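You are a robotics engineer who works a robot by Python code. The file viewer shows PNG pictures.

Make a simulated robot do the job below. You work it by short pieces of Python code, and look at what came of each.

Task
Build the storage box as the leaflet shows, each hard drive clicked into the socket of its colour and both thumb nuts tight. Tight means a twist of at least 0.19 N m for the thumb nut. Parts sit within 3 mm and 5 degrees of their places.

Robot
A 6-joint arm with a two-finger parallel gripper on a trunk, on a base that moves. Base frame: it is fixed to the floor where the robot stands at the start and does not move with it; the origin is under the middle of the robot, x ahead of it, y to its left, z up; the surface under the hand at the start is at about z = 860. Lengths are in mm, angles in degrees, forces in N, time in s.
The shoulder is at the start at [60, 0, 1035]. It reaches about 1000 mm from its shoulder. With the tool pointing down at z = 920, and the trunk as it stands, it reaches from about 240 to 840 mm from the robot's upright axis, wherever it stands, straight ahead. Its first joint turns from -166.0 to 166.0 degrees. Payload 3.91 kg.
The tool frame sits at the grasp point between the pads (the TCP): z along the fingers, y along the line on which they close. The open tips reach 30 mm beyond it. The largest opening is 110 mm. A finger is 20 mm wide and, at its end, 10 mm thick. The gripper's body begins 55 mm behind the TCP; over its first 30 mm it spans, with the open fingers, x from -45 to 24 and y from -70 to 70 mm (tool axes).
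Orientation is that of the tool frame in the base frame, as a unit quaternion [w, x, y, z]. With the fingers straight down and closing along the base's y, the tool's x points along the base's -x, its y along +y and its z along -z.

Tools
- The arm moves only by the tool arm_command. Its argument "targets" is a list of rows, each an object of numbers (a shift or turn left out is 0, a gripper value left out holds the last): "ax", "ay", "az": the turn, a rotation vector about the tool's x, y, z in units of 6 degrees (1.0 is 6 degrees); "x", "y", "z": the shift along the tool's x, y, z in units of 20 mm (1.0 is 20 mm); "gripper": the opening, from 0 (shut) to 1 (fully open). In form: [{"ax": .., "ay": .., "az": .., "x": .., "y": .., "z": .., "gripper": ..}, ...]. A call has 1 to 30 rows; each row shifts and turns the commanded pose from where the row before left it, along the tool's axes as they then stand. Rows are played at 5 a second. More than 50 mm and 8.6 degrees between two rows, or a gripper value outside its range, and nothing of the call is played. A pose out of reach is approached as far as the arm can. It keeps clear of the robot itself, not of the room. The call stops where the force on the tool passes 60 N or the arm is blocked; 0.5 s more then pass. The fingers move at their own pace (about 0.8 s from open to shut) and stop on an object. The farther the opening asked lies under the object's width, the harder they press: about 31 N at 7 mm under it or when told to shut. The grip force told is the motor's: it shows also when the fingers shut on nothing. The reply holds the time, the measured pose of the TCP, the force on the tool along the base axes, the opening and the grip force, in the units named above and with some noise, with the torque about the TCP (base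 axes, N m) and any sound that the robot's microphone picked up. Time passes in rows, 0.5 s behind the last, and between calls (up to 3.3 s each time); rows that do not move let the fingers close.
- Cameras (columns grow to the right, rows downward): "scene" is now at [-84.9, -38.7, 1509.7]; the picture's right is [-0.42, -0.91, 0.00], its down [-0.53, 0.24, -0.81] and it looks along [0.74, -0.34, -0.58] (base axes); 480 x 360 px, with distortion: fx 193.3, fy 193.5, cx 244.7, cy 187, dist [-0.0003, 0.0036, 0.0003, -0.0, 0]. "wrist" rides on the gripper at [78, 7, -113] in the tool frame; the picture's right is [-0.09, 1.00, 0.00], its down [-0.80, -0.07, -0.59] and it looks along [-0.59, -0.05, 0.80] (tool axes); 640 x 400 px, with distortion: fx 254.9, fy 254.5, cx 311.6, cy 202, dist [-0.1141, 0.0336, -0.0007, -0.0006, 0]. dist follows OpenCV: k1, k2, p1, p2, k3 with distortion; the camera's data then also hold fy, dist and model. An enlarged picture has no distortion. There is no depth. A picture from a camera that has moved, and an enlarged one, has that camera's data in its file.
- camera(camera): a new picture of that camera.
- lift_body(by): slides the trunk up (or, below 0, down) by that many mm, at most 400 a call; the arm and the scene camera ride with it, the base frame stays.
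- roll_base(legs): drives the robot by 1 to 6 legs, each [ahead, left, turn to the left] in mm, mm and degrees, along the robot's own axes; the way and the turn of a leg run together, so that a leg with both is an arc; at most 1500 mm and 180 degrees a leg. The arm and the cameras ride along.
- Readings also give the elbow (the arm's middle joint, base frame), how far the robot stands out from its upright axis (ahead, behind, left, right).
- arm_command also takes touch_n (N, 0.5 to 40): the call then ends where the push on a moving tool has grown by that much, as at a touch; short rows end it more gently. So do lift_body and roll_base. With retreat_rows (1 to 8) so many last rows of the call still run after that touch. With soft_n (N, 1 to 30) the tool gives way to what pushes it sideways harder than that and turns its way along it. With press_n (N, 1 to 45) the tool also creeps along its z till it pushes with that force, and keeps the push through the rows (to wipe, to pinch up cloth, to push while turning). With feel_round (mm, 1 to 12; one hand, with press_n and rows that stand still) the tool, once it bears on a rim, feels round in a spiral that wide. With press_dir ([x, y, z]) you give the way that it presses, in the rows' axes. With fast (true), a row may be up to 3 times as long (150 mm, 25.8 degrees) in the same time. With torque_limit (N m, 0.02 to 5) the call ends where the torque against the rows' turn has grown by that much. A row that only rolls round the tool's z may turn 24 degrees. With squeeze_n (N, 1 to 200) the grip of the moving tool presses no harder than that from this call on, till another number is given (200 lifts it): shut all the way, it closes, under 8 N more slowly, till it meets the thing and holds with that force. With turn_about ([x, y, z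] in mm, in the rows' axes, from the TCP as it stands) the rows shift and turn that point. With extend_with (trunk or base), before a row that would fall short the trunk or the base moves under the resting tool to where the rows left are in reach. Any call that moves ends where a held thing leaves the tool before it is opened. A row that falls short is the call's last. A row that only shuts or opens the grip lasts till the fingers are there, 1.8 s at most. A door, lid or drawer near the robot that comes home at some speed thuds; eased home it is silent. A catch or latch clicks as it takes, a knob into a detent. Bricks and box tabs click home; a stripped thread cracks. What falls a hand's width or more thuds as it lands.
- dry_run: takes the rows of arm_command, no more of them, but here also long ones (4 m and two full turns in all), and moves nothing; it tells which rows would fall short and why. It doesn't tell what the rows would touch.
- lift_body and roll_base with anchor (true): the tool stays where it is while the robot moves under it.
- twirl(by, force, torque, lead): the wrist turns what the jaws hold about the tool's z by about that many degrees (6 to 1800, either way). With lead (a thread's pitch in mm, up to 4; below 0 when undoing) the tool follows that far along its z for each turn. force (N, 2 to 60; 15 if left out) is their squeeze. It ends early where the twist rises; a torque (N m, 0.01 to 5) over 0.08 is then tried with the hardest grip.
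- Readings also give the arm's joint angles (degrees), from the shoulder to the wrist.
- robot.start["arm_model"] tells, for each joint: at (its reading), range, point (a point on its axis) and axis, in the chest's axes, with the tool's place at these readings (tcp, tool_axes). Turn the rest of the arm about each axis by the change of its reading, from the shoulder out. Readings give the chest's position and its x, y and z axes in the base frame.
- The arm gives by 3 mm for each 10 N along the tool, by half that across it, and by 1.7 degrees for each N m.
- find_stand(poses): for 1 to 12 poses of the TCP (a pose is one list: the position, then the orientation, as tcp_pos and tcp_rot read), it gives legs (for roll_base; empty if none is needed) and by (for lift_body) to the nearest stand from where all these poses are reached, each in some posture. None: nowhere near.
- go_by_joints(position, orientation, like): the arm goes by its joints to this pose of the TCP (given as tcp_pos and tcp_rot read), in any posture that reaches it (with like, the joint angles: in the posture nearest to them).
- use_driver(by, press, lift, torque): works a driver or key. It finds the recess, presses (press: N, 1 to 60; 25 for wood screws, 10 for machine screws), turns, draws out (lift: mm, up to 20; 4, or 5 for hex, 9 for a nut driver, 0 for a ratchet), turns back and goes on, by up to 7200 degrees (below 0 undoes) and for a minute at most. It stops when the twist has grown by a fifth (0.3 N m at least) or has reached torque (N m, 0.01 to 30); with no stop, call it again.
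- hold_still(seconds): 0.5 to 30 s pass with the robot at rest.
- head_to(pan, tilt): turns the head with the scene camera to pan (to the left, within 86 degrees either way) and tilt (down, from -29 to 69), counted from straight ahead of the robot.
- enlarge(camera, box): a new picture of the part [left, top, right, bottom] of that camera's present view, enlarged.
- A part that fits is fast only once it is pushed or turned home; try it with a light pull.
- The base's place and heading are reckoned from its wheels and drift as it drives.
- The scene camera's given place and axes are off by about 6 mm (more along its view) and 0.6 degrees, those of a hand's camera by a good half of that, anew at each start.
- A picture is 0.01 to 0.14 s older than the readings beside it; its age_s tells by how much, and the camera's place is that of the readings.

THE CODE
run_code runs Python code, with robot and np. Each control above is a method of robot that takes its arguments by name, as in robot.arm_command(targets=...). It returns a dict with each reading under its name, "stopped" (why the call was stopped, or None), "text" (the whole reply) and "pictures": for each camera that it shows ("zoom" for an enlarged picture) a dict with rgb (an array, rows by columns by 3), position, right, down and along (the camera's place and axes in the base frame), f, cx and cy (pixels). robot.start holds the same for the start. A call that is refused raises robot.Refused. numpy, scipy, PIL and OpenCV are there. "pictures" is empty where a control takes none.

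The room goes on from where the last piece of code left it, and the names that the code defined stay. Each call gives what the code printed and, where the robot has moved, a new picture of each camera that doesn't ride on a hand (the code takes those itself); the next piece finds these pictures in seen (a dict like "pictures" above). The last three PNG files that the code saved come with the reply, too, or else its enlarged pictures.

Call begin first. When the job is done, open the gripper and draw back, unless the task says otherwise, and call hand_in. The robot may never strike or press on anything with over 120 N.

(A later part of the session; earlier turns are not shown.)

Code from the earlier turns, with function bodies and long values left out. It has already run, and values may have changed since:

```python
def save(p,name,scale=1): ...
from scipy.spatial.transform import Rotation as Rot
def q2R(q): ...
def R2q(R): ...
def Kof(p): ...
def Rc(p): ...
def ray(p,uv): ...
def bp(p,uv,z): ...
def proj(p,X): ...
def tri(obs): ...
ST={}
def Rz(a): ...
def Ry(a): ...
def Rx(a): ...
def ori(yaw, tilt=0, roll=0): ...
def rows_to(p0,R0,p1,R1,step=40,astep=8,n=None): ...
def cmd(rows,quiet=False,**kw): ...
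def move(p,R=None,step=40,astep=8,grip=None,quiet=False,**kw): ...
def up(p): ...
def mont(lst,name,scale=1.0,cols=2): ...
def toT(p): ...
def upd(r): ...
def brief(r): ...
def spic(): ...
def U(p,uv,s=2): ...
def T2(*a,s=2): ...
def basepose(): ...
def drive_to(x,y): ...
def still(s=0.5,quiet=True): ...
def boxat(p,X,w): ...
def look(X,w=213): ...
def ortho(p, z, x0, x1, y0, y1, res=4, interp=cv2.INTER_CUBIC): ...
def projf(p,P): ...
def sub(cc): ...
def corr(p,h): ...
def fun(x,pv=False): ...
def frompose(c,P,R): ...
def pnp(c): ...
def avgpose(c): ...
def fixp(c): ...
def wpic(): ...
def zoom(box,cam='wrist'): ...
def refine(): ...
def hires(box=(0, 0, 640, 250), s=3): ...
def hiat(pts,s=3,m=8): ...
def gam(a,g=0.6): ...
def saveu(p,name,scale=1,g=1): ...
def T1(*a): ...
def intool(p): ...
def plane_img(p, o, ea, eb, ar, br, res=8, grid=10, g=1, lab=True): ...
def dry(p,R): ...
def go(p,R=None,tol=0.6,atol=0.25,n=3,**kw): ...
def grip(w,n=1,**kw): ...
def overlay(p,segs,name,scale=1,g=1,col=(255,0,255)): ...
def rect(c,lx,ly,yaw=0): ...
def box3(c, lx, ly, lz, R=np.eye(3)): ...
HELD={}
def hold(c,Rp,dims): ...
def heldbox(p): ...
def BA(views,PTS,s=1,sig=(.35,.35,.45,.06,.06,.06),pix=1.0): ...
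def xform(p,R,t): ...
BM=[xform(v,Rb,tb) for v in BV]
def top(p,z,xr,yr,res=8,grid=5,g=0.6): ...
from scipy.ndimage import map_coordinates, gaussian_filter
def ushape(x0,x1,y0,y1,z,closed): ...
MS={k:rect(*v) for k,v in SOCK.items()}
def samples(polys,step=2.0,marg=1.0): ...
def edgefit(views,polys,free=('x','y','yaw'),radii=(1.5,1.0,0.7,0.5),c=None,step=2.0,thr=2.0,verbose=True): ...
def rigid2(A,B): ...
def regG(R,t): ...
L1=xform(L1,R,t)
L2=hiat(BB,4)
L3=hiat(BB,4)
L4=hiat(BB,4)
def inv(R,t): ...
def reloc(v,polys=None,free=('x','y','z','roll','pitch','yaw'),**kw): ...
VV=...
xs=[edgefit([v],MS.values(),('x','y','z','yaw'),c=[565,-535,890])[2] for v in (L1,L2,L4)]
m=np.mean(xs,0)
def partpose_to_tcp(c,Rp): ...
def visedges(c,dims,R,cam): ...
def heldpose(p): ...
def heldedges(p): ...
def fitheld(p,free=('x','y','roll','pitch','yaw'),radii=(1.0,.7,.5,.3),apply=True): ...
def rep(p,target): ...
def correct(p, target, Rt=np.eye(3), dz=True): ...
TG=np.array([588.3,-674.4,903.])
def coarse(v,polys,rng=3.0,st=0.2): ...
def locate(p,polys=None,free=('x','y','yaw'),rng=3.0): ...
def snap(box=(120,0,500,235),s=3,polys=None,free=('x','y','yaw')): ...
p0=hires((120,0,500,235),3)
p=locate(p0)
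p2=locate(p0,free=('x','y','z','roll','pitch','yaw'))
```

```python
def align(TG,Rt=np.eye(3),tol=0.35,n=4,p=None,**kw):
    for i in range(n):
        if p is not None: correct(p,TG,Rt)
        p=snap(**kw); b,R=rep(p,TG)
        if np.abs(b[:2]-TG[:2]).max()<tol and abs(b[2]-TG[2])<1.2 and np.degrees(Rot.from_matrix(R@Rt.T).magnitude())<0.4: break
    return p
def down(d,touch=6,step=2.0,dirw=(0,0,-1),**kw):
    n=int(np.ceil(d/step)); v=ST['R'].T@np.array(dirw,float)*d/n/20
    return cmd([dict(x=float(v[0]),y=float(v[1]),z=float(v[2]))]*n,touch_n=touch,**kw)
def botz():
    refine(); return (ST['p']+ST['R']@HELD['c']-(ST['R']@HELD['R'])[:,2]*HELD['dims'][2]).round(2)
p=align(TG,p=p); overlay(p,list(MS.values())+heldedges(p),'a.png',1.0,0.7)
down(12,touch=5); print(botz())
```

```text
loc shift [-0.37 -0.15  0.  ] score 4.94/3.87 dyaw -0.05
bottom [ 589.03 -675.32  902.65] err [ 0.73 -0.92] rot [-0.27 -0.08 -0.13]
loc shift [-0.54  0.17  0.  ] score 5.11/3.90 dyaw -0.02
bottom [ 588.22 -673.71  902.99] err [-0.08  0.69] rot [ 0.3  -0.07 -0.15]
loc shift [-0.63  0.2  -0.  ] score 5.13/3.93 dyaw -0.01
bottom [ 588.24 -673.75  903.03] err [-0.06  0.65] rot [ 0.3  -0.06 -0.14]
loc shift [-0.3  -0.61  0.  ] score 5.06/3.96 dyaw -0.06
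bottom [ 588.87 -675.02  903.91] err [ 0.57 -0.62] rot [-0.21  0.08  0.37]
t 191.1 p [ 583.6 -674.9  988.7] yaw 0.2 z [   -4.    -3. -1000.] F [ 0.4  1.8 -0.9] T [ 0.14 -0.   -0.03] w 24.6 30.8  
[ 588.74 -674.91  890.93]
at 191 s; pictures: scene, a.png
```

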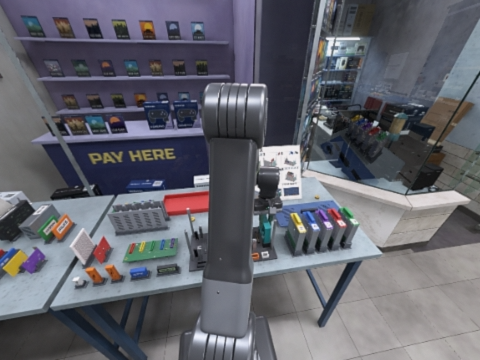

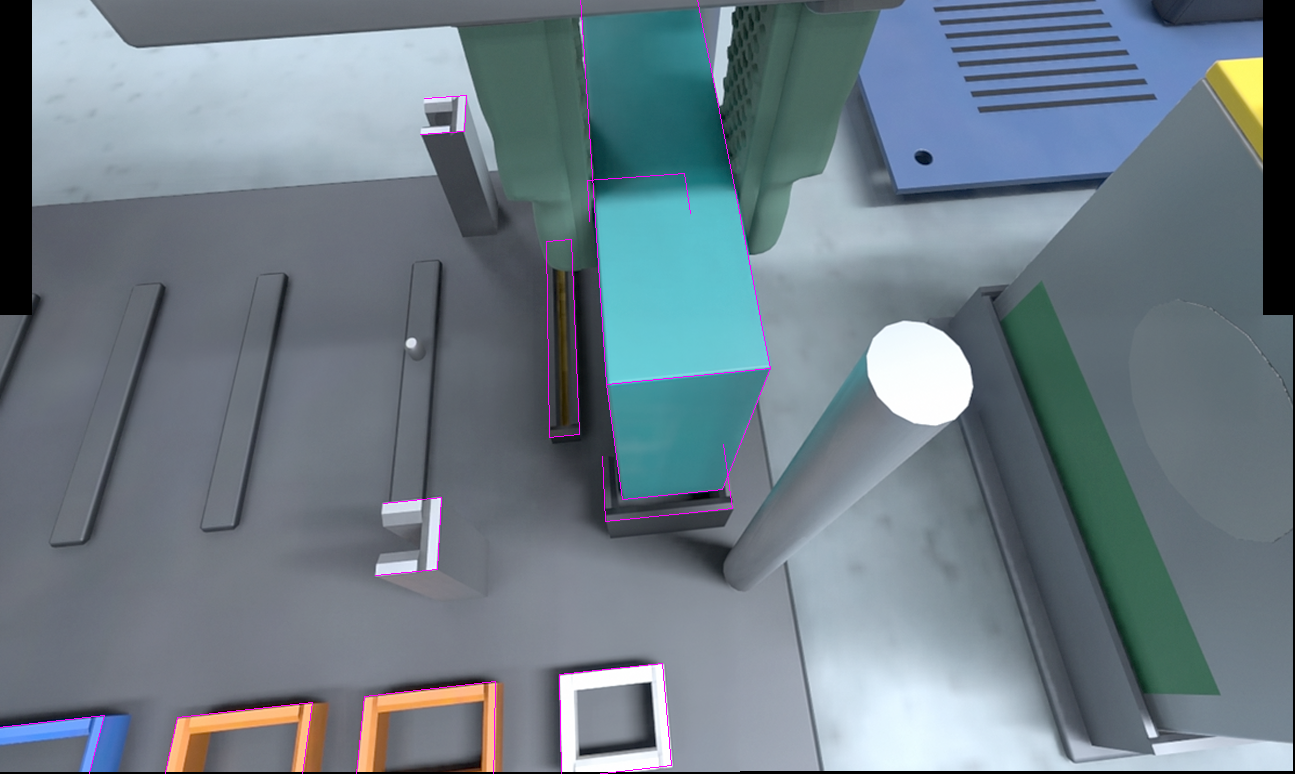

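```python
down(24,touch=8); print(botz()); still(quiet=False)
p=snap(); rep(p,TG); overlay(p,list(MS.values())+heldedges(p),'a.png',1.0,0.7)
```

```text
t 194.2 p [ 583.1 -674.6  968.1] yaw -0.0 z [   -0.     2. -1000.] F [ 0.2  0.8 -1.1] T [ 0.07 -0.03 -0.02] w 24.6 31.0 stopped in row 12: the force on the tool changed by as much as was asked; the commanded pose now lies on the row's line, as far along as the tool got ["stopped in row 12: the force on the tool changed by as much as was asked; the commanded pose now lies on the row's line, as far along as the tool got"]
[ 588.71 -674.51  871.01]
t 194.7 p [ 583.1 -674.6  968.1] yaw -0.0 z [   -0.     2. -1000.] F [ 0.5  0.7 -1. ] T [ 0.08 -0.06  0.01] w 24.6 31.0  ['mean force: [-0.04, 0.61, -0.35]']
loc shift [-0.45 -0.2  -0.  ] score 4.58/3.56 dyaw -0.02
bottom [ 588.26 -674.71  871.01] err [-0.04 -0.31] rot [-0.03  0.07  0.08]
at 195 s; pictures: scene, a.png
```

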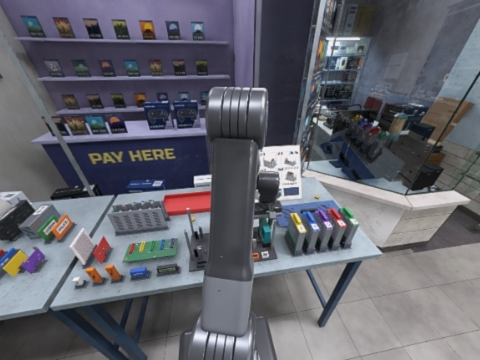

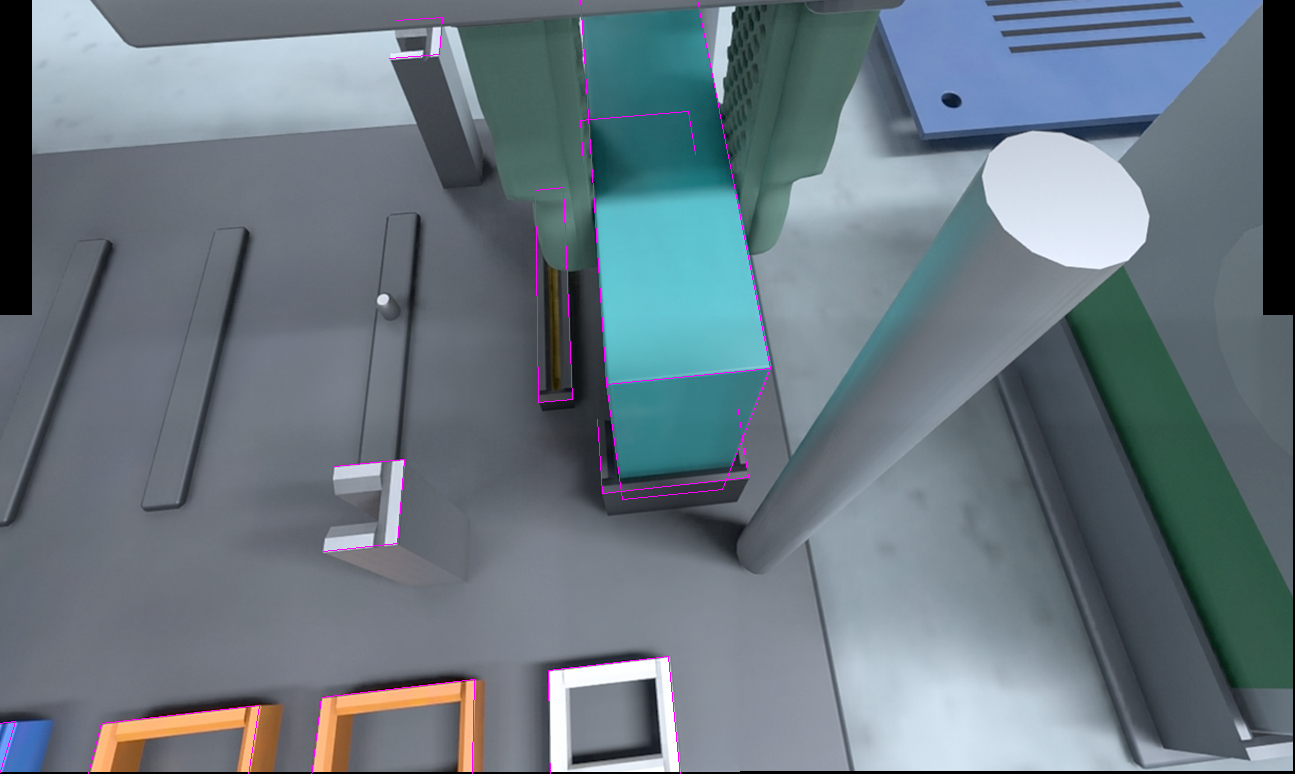

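```python
down(8,touch=18,step=1); print(botz())
grip(40); move(ST['p']+[0,0,130],step=30,quiet=True)
move([560,-600,1120],ori(0),quiet=True,grip=110); still(); p=snap(); overlay(p,box3([588.3,-674.4,963.3],92,25,92),'a.png',0.9,0.7)
move([540,-60,1110],ori(0),quiet=True); still()
LB=[[560,60,860],[700,60,990],[560,-50,860],[700,-50,990],[560,60,990]]
H1=hiat(LB,4); saveu(H1,'b.png',1.2,0.8)
move([620,-130,1090],ori(90),quiet=True); still()
H2=hiat(LB,4); saveu(H2,'c.png',1.2,0.8)
```

```text
t 196.8 p [ 583.6 -674.6  968.1] yaw -0.0 z [   -0.     2. -1000.] F [0.8 0.7 1.7] T [ 0.08 -0.04 -0.08] w 24.6 31.2 stopped in row 8: the force on the tool changed by as much as was asked; the commanded pose now lies on the row's line, as far along as the tool got ["stopped in row 8: the force on the tool changed by as much as was asked; the commanded pose now lies on the row's line, as far along as the tool got"]
[ 589.22 -674.52  870.97]
t 197.3 p [ 582.8 -676.4  968.2] yaw -0.1 z [   -3.    -6. -1000.] F [ 1.2 -0.4  0.2] T [-0.03  0.02 -0.01] w 40.5 0.0  ['mean force: [0.8, 0.67, 1.19]']
loc shift [-0.31 -0.99 -0.  ] score 5.02/4.19 dyaw 0.03
at 208 s; pictures: scene, a.png, b.png, c.png
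```

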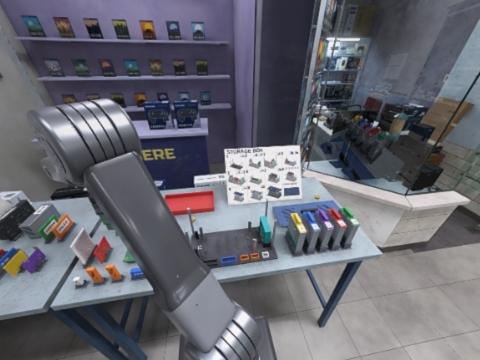

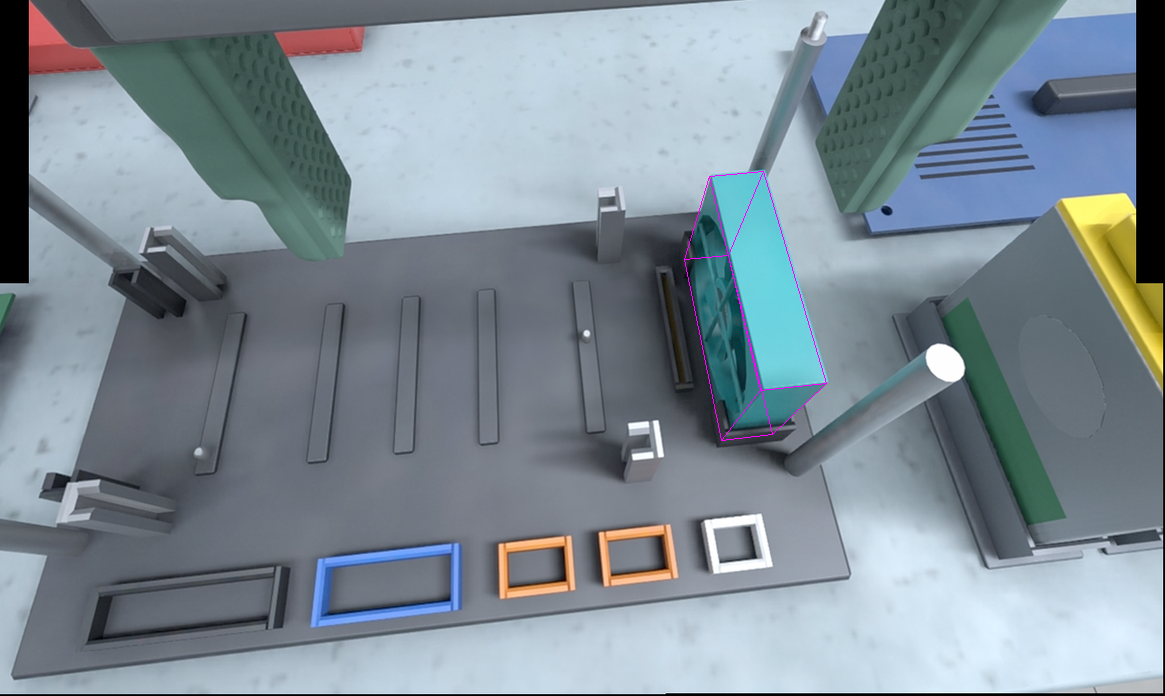

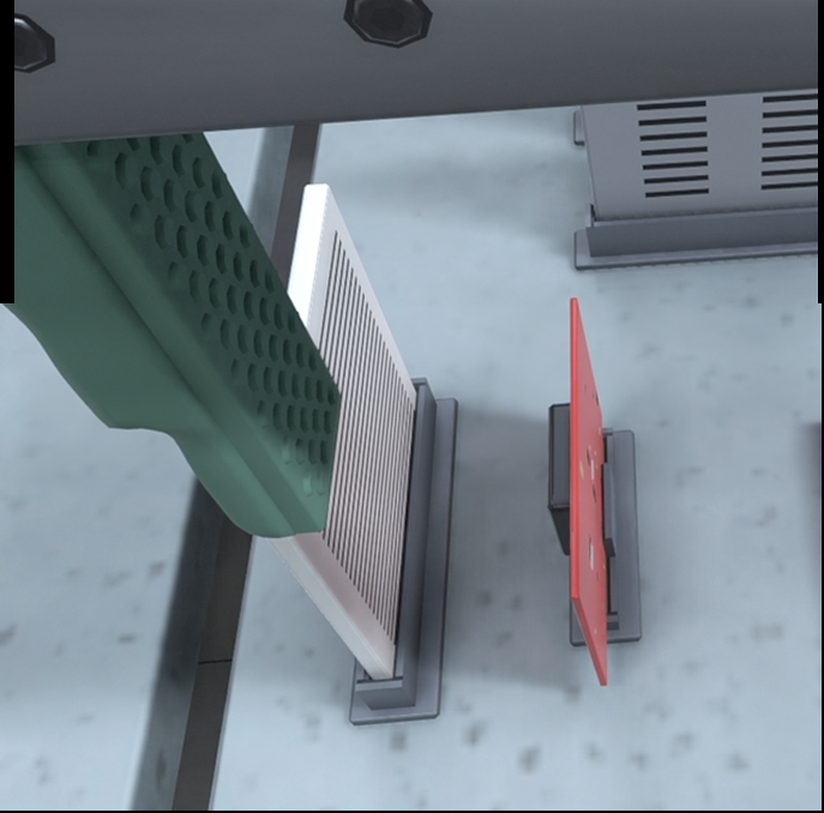

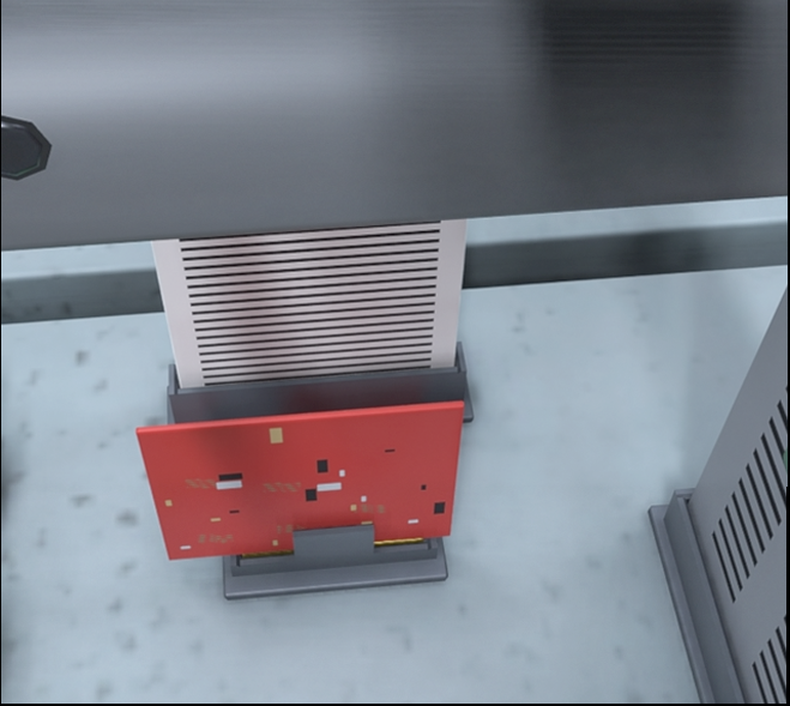

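```python
move([620,-20,1090],ori(90),quiet=True); still(); H2=hiat(LB,4); saveu(H2,'a.png',1.3,0.8)
move([600,-20,1090],ori(0),quiet=True)
move([590,50,1080],ori(0),quiet=True); still(); H3=hiat(LB,4); saveu(H3,'b.png',1.3,0.8)
print(ST['r']['joint angles'])
```

```text
[-56.9, 52.3, 0.0, 44.2, 0.0, 83.2, 57.7]
at 214 s; pictures: scene, a.png, b.png
```

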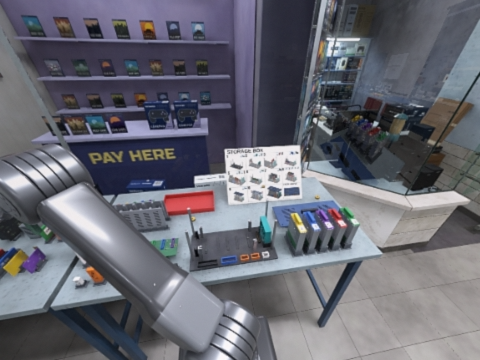

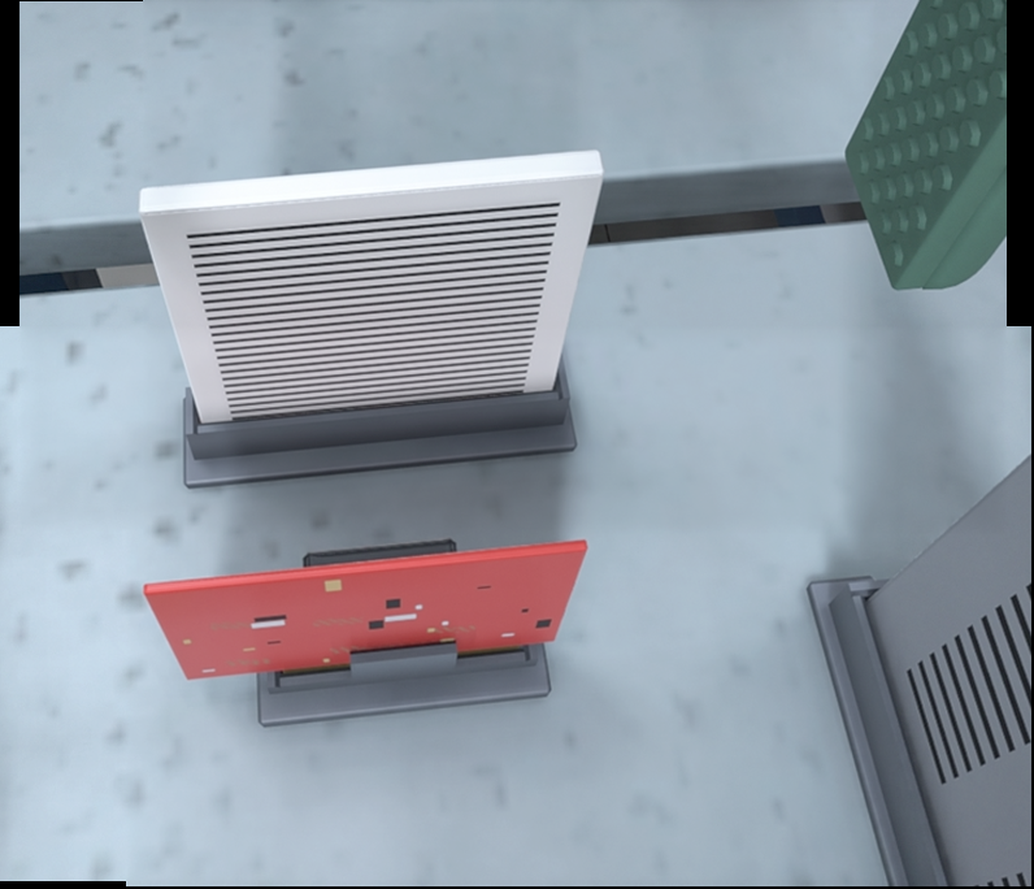

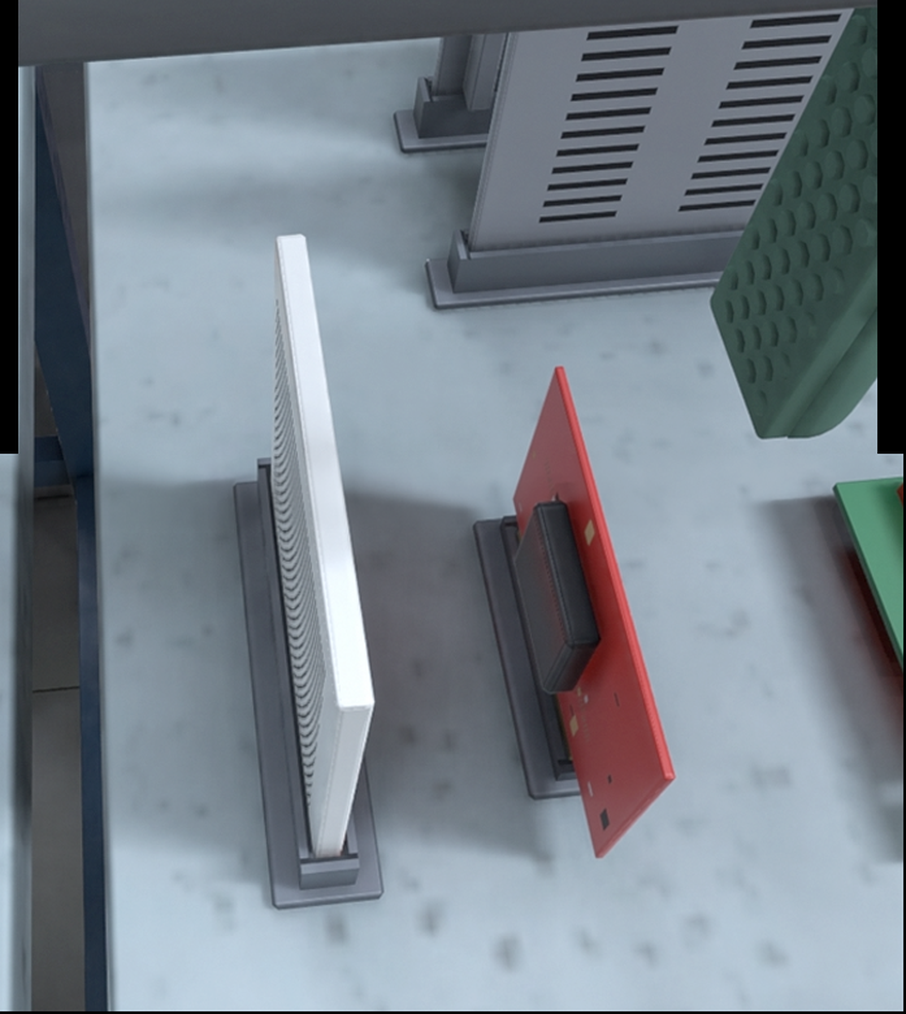

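```python
def TT(*a):
    X,e=tri([U(a[i],a[i+1],a[i+2]) for i in range(0,len(a),3)]); print(X.round(1),np.round(e,1).tolist()); return X
print('filter')
f1=TT(H2,(140,190),1.3,H3,(337,710),1.3); f2=TT(H2,(139,212),1.3,H3,(374,707),1.3); f3=TT(H2,(600,150),1.3,H3,(277,237),1.3,H1,(306,184),1.2); f4=TT(H2,(604,172),1.3,H3,(304,235),1.3,H1,(328,184),1.2)
print('card')
c1=TT(H2,(145,589),1.3,H3,(671,779),1.3,H1,(575,599),1.2); c2=TT(H2,(586,543),1.3,H3,(560,367),1.3,H1,(574,298),1.2); c3=TT(H2,(188,679),1.3,H3,(601,856),1.3,H1,(607,684),1.2)
TT(H2,(304,556),1.3,H3,(568,646),1.3,H1,(549,507),1.2); TT(H2,(456,541),1.3,H3,(537,504),1.3,H1,(550,405),1.2)
print('holder'); TT(H2,(186,487),1.3,H3,(383,895),1.3,H1,(438,716),1.2)
```

```text
filter
[573.5  41.8 983. ] [[-1.2, 0.9], [-1.1, -1.6]]
[573.4  36.3 983.8] [[-0.5, 0.4], [-0.5, -0.7]]
[663.2  41.2 984.3] [[-1.2, 0.6], [-1.7, 2.2], [1.2, -2.8]]
[662.9  35.9 984.3] [[-1.3, 0.0], [-1.9, 1.6], [1.9, -2.2]]
card
[568.7 -20.3 938.9] [[-1.4, -0.1], [-2.1, 0.4], [1.7, -1.5]]
[654.1 -20.4 939.7] [[-1.5, -0.4], [-2.0, 1.2], [2.0, -2.0]]
[569.  -21.9 872. ] [[-2.4, 0.8], [-3.1, 0.3], [2.0, -2.4]]
[599.2 -12.1 923.6] [[-2.6, 1.8], [-3.2, 1.6], [1.5, -3.5]]
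[630.2 -12.4 923.4] [[-1.0, 0.6], [-1.2, 1.2], [0.7, -1.8]]
holder
[567.5  26.4 862.6] [[-1.5, 0.8], [-2.0, -0.0], [1.1, -1.5]]
at 214 s; pictures: none, as the robot has not moved
```

```python
def fitpart(p,polys,c,free=('x','y','yaw'),rng=3.0):
    d,s1,s2=coarse(p,polys,rng); polys=[np.array(q)+d for q in polys]
    R,t,x=edgefit([p],polys,free,radii=(.8,.5,.35),c=np.array(c)+d,step=1.5); print('coarse',d,round(s1,2),round(s2,2))
    return R,t+R@d
def relmove(p,P,R,step=20,**kw):
    return cmd(rows_to(p['tcp'],p['tR'],P,R,step=step),**kw)
def look_part(c,dims,Rp,off,Rt,opening,hz=45,box=(200,20,430,235),name='a.png',g=1,polys=None):
    Pg=np.array(c,float)+Rp@np.array(off,float); Rg=Rp@Rt
    go(Pg+[0,0,hz],Rg,grip=opening,tol=1.0,atol=0.4)
    p=hires(box,3); pl=[box3(c,*dims,R=Rp)[0]] if polys is None else [np.array(q)@Rp.T+c for q in polys]
    R,t=fitpart(p,pl,c); c2=R@np.array(c,float)+t; Rp2=R@Rp; print('part',c2,np.degrees(Rot.from_matrix(Rp2).as_rotvec()))
    overlay(p,visedges(c2,dims,Rp2,p['position']) if polys is None else [np.array(q)@Rp2.T+c2 for q in polys],name,1.2,g); return p,c2,Rp2
def take(p,c,dims,Rp,off,Rt,w,lift=40,polys=None):
    Pg=np.array(c,float)+Rp@np.array(off,float); Rg=Rp@Rt
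    r=relmove(p,Pg+[0,0,0],Rg,step=12,touch_n=8)
    if r['stopped']: return r
    grip(w+5,quiet=True); grip(0); HELD['polys']=polys; hold(c,Rp,dims)
    return down(lift,touch=15,step=4,dirw=(0,0,1))
move([618,39,1080],ori(0),quiet=True,grip=32)
p,c,Rp=look_part([618.3,38.9,984],(90,6,120),Rz(-0.3),(0,0,5),ori(0),32)
```

```text
t 216.1 p [ 618.    39.4 1034.1] yaw -0.5 z [   -4.    -1. -1000.] F [-0.3  0.1  0.6] T [-0.   -0.03 -0.02] w 31.9 0.1  
fit {'x': 0.23, 'y': 0.18, 'yaw': 0.44} n 116 / 127 med 0.06
coarse [ 0.4 -0.6  0. ] 4.63 4.43
part [618.93  38.48 984.  ] [0.   0.   0.14]
at 216 s; pictures: scene, a.png
```

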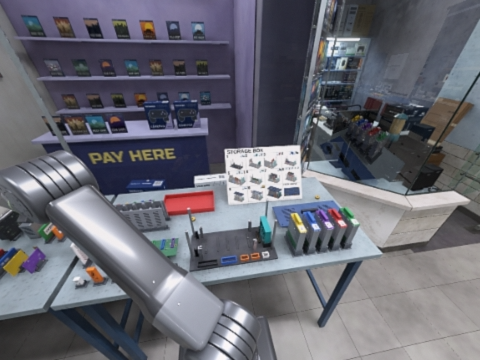

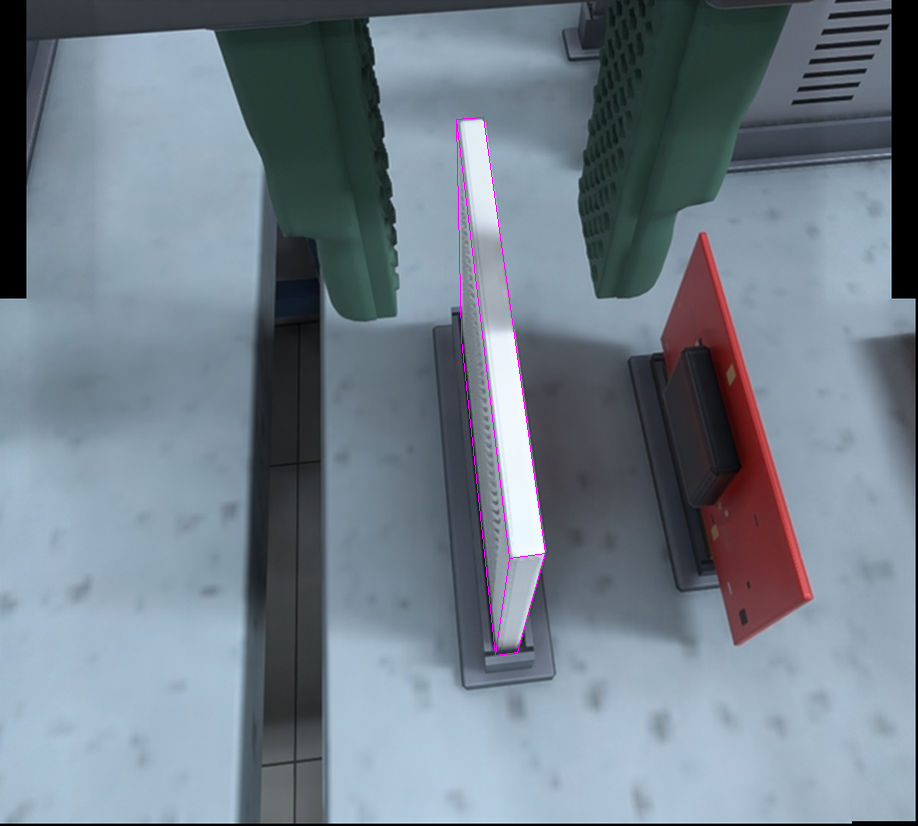

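```python
take(p,c,(90,6,120),Rp,(0,0,5),ori(0),6,lift=40); still(quiet=False)
p=hires((240,10,400,235),5); fitheld(p); overlay(p,heldedges(p),'a.png',1.0); PH=p; saveu(p,'b.png',1.0)
print(HELD)
```

```text
t 218.3 p [617.2  38.1 987.8] yaw -0.0 z [    4.    -3. -1000.] F [-0.  -0.3  0.6] T [0.   0.   0.02] w 31.9 0.0  
t 220.0 p [618.6  39.2 988.8] yaw 0.1 z [    3.    -6. -1000.] F [-0.7 -1.4  0.4] T [-0.02 -0.01  0.  ] w 5.0 31.5  ['mean force: [0.42, -0.35, 0.06]']
held [-0.31 -0.5   4.25]
t 222.4 p [ 618.2   39.  1029.5] yaw -0.0 z [    3.    -6. -1000.] F [-0.7  0.6  0.7] T [ 0.04  0.01 -0.01] w 5.0 31.0  
t 222.9 p [ 618.2   39.1 1029.3] yaw 0.1 z [    3.    -6. -1000.] F [-0.4 -0.9  0.2] T [-0.02  0.01  0.01] w 5.0 30.9  ['mean force: [0.22, -0.01, -0.15]']
fit {'x': 1.26, 'y': 0.6, 'roll': -0.47, 'pitch': 0.6, 'yaw': -0.11} n 195 / 427 med 0.02
{'c': array([-1.57,  0.1 ,  4.25]), 'R': array([[-1.  , -0.  , -0.01],
       [-0.  ,  1.  ,  0.  ],
       [ 0.01,  0.  , -1.  ]]), 'dims': (90, 6, 120), 'polys': None}
at 223 s; pictures: scene, a.png, b.png
```

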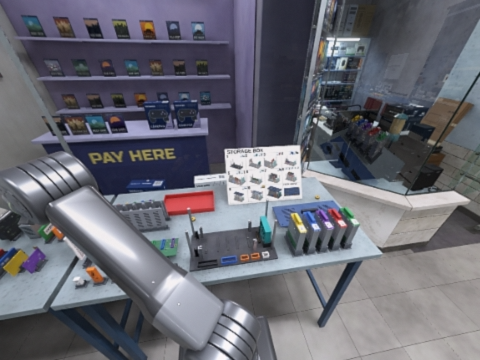

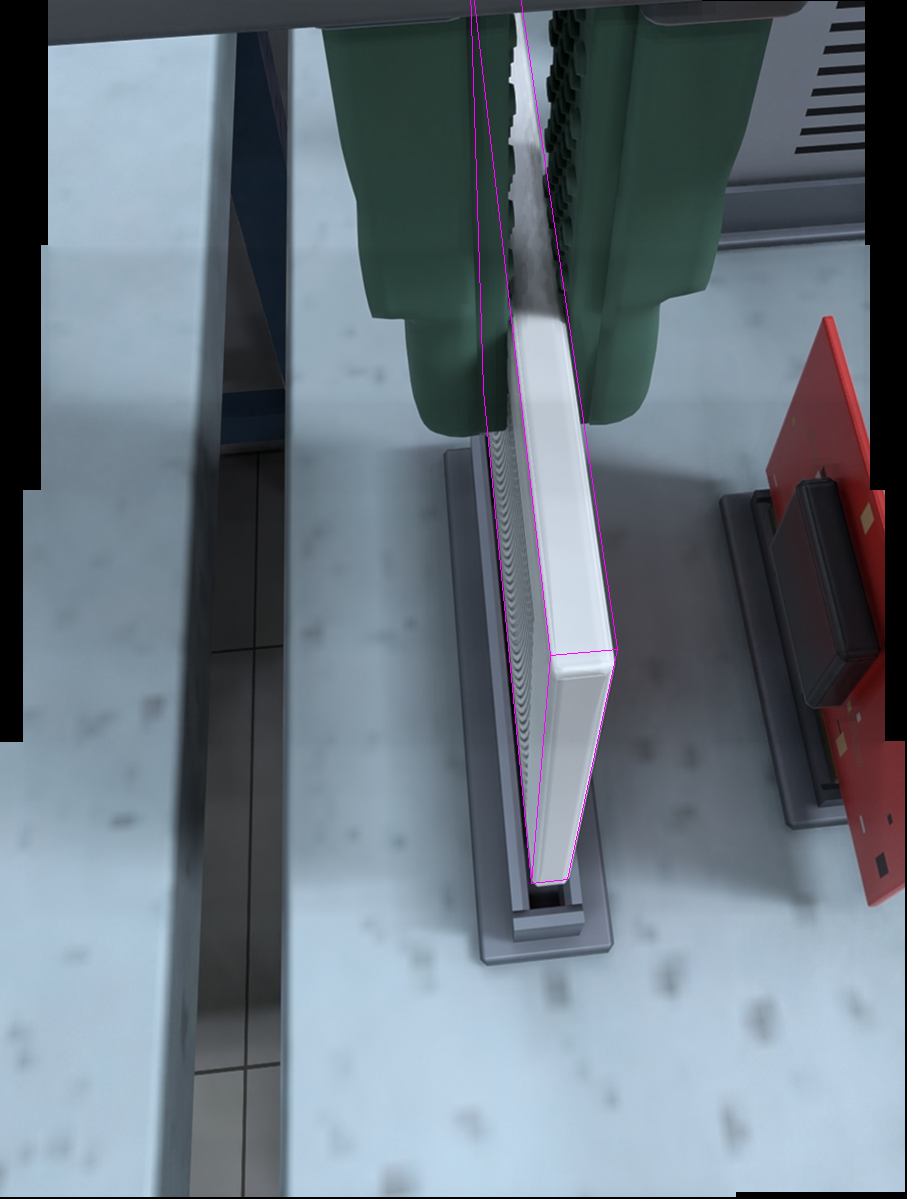

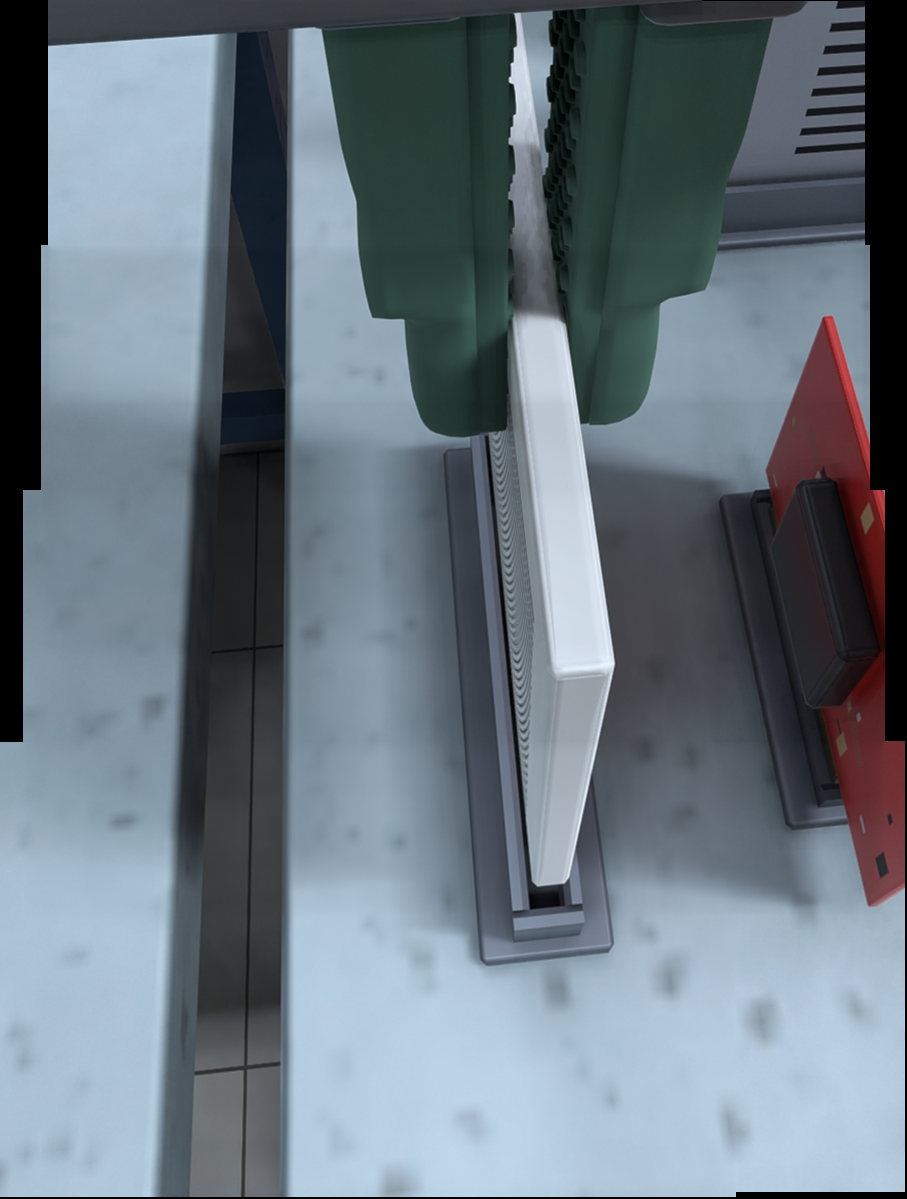

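```python
def bpt(p,uv,z,s=1): return bp(*U(intool(p),uv,s),z)
for uv,z in [((551,673),4.25),((614,668),4.25),((532,886),124.25),((569,883),124.25)]: print(bpt(PH,uv,z))
```

```text
[44.73  3.24  4.25]
[44.84 -2.35  4.25]
[ 45.26   2.82 124.25]
[ 45.41  -3.25 124.25]
at 223 s; pictures: none, as the robot has not moved
```

```python
def setheld(top,bot,yaw=0.):
    # tool-frame centres of top and bottom faces
    z=np.array(top,float)-np.array(bot,float); z/=np.linalg.norm(z); x=Rz(yaw)@np.array([-1.,0,0]); y=np.cross(z,x); y/=np.linalg.norm(y); x=np.cross(y,z)
    HELD['c']=np.array(top,float); HELD['R']=np.c_[x,y,z]
setheld([-0.1,0.15,4.25],[0.4,-0.45,124.25],0.3)
overlay(PH,heldedges(PH),'b.png',0.8)
move([610,20,1090],ori(0),quiet=True); move([588,-200,1185],ori(0),quiet=True); move([588,-384,1185],ori(0),quiet=True)
TG=np.array([588.1,-384.75,924.])
go(*partpose_to_tcp(TG+[0,0,120+10],np.eye(3)),step=25)
def correct(p,target,Rt=np.eye(3),gain=1.0,rot=True):
    c,R=heldpose(p); b=c-R[:,2]*HELD['dims'][2]
    if rot and np.degrees(Rot.from_matrix(R@Rt.T).magnitude())>0.5:
        Pt,Rtt=partpose_to_tcp(np.array(target,float)+Rt[:,2]*HELD['dims'][2],Rt)
    else:
        d=np.array(target,float)-b; d[:2]*=gain; Pt,Rtt=p['tcp']+d,p['tR']
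    return cmd(rows_to(p['tcp'],p['tR'],Pt,Rtt,step=5),quiet=True)
def align(TG,Rt=np.eye(3),tol=0.45,n=5,p=None,**kw):
    for i in range(n):
        if p is not None: correct(p,TG,Rt,gain=1.0 if i==0 else 0.85)
        p=snap(**kw); b,R=rep(p,TG)
        if np.abs(b[:2]-TG[:2]).max()<tol and abs(b[2]-TG[2])<1.5 and np.degrees(Rot.from_matrix(R@Rt.T).magnitude())<0.6: break
    return p
p=align(TG); overlay(p,list(MS.values())+heldedges(p),'a.png',1.2,0.7)
```

```text
t 230.8 p [ 588.1 -385.5 1058. ] yaw -0.0 z [   -0.     4. -1000.] F [-0.7  0.1  0.2] T [0.02 0.01 0.02] w 5.0 30.9  
loc shift [-0.32 -0.23  0.  ] score 5.11/4.52 dyaw 0.12
bottom [ 587.26 -385.68  933.64] err [-0.84 -0.93] rot [-0.06  0.25 -0.2 ]
loc shift [ 1.02 -0.17 -0.  ] score 5.37/4.80 dyaw 0.04
bottom [ 588.8  -384.99  923.88] err [ 0.7  -0.24] rot [-0.09  0.26 -0.19]
loc shift [-0.18 -1.19  0.  ] score 5.17/4.62 dyaw 0.06
bottom [ 587.57 -385.18  924.02] err [-0.53 -0.43] rot [-0.03  0.13 -0.22]
loc shift [-0.76  0.81  0.  ] score 5.43/4.87 dyaw 0.11
bottom [ 588.2  -384.71  924.5 ] err [0.1  0.04] rot [-0.05  0.24 -0.16]
at 232 s; pictures: scene, b.png, a.png
```

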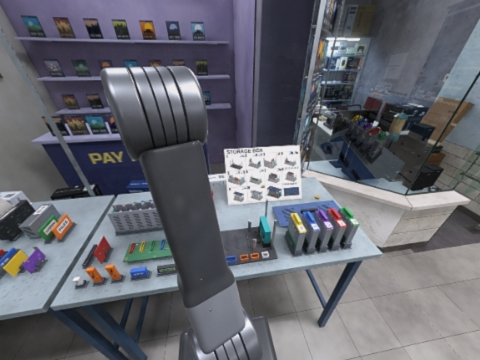

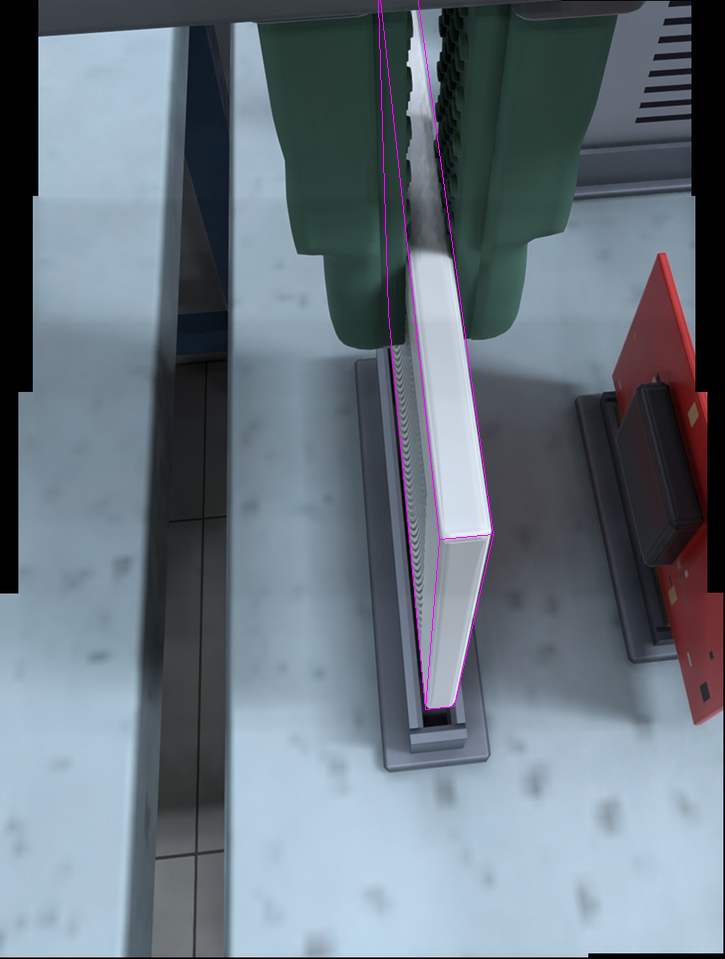

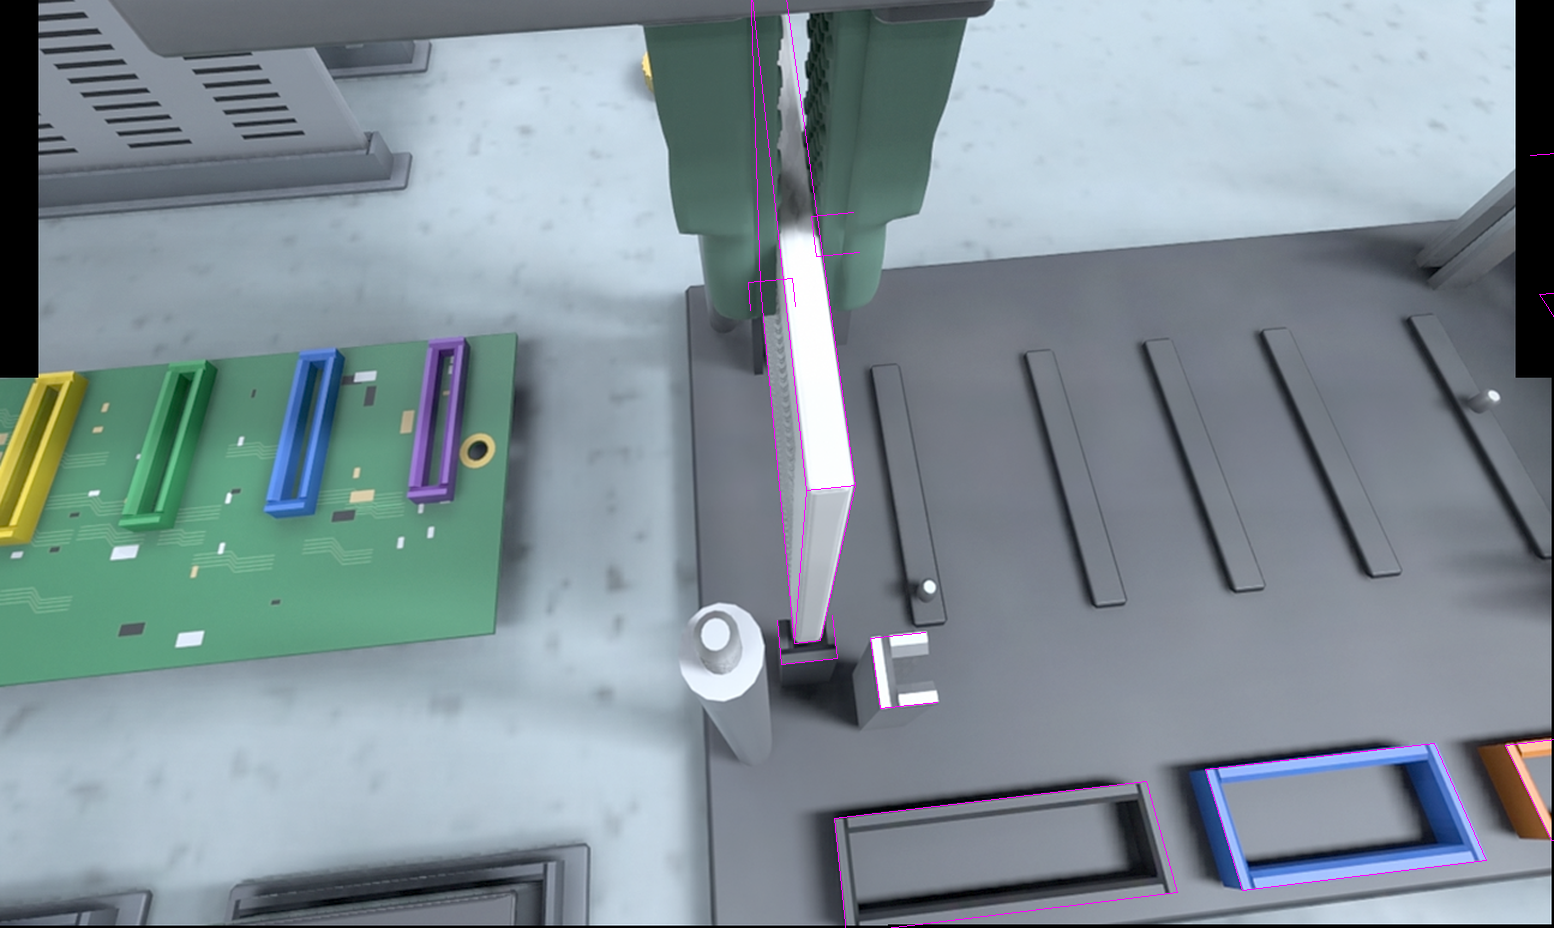

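```python
def brief(r):
    R=ST['R']; yaw=np.degrees(np.arctan2(-R[0,1],R[1,1]))
    extra=[l for l in r['text'].split('\n') if not l.startswith(('clock','tcp_','wrist_force','torque:','grip_width','gripper_force','joint angles','elbow','trunk travel','robot x','stands out','chest','head pan','joints allow','stopped in'))]
    print('t',r['clock'],'p',ST['p'].round(1),'yaw %.1f'%yaw,'z',(R[:,2]*1000).round(0),'F',ST['F'].round(1),'T',ST['T'].round(2),'w',r['grip_width'],r['gripper_force'],(r['stopped'] or '')[:70],extra or '')
r=down(15,touch=5); print(botz())
if not r['stopped']:
    r=down(44,touch=8); print(botz())
p=snap(); rep(p,TG); overlay(p,list(MS.values())+heldedges(p),'a.png',1.0,0.7)
```

```text
t 234.3 p [ 589.1 -383.4 1031.7] yaw 0.1 z [    2.     2. -1000.] F [ 0.5 -1.6  0.1] T [-0.12 -0.01 -0.06] w 5.0 31.1  
[ 588.01 -383.58  908.1 ]
t 239.1 p [ 589.3 -384.7  995.7] yaw 0.1 z [    2.     2. -1000.] F [ 0.  -1.6  2.6] T [-0.13 -0.05 -0.03] w 5.0 31.4 stopped in row 22: the force on the tool changed by as much as was ask 
[ 588.83 -384.78  872.  ]
loc shift [-0.12 -0.03 -0.  ] score 5.44/5.05 dyaw 0.06
bottom [ 588.55 -384.78  872.27] err [ 0.45 -0.03] rot [-0.22  0.15 -0.23]
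at 239 s; pictures: scene, a.png
```

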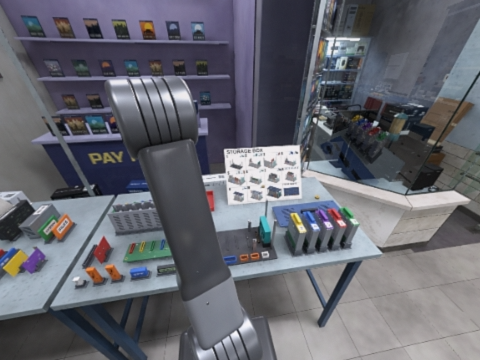

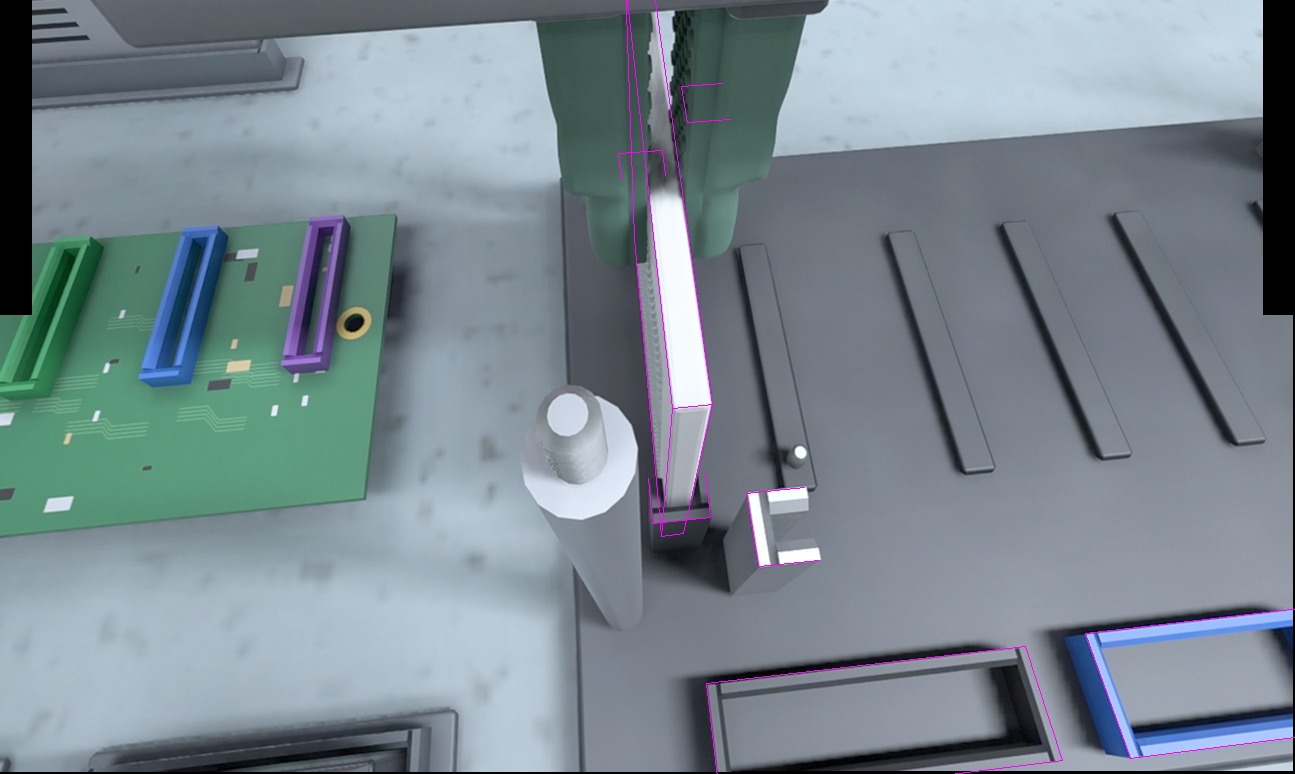

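```python
down(6,touch=14,step=1); print(botz())
grip(22); move(ST['p']+[0,0,110],step=30,quiet=True)
move([610,-21,1100],ori(0),quiet=True,grip=28)
CD=(85.4,1.6,67.3)
p,c,Rp=look_part([611.4,-20.9,939.3],CD,Rz(0),(1,0,19),ori(0),28,hz=25)
```

```text
t 241.3 p [ 589.5 -384.7  995.7] yaw 0.1 z [    2.     2. -1000.] F [-0.5 -1.8  0.7] T [-0.09  0.01 -0.03] w 5.0 30.8 stopped in row 6: the force on the tool changed by as much as was aske 
[ 588.96 -384.82  872.04]
t 242.0 p [ 588.8 -383.1  995.4] yaw 0.1 z [    2.     2. -1000.] F [0.4 0.  0.2] T [-0.    0.05  0.  ] w 22.1 0.0  ['mean force: [-0.02, -0.55, 1.09]']
t 248.3 p [612.5 -20.6 983.8] yaw 0.1 z [    0.     0. -1000.] F [-0.6 -0.5  0.7] T [ 0.01  0.02 -0.03] w 28.2 0.1  
fit {'x': -0.15, 'y': -0.06, 'yaw': 0.35} n 110 / 116 med 0.10
coarse [0.4 0.8 0. ] 4.61 4.48
part [611.65 -20.16 939.3 ] [0.   0.   0.35]
at 248 s; pictures: scene, a.png
```

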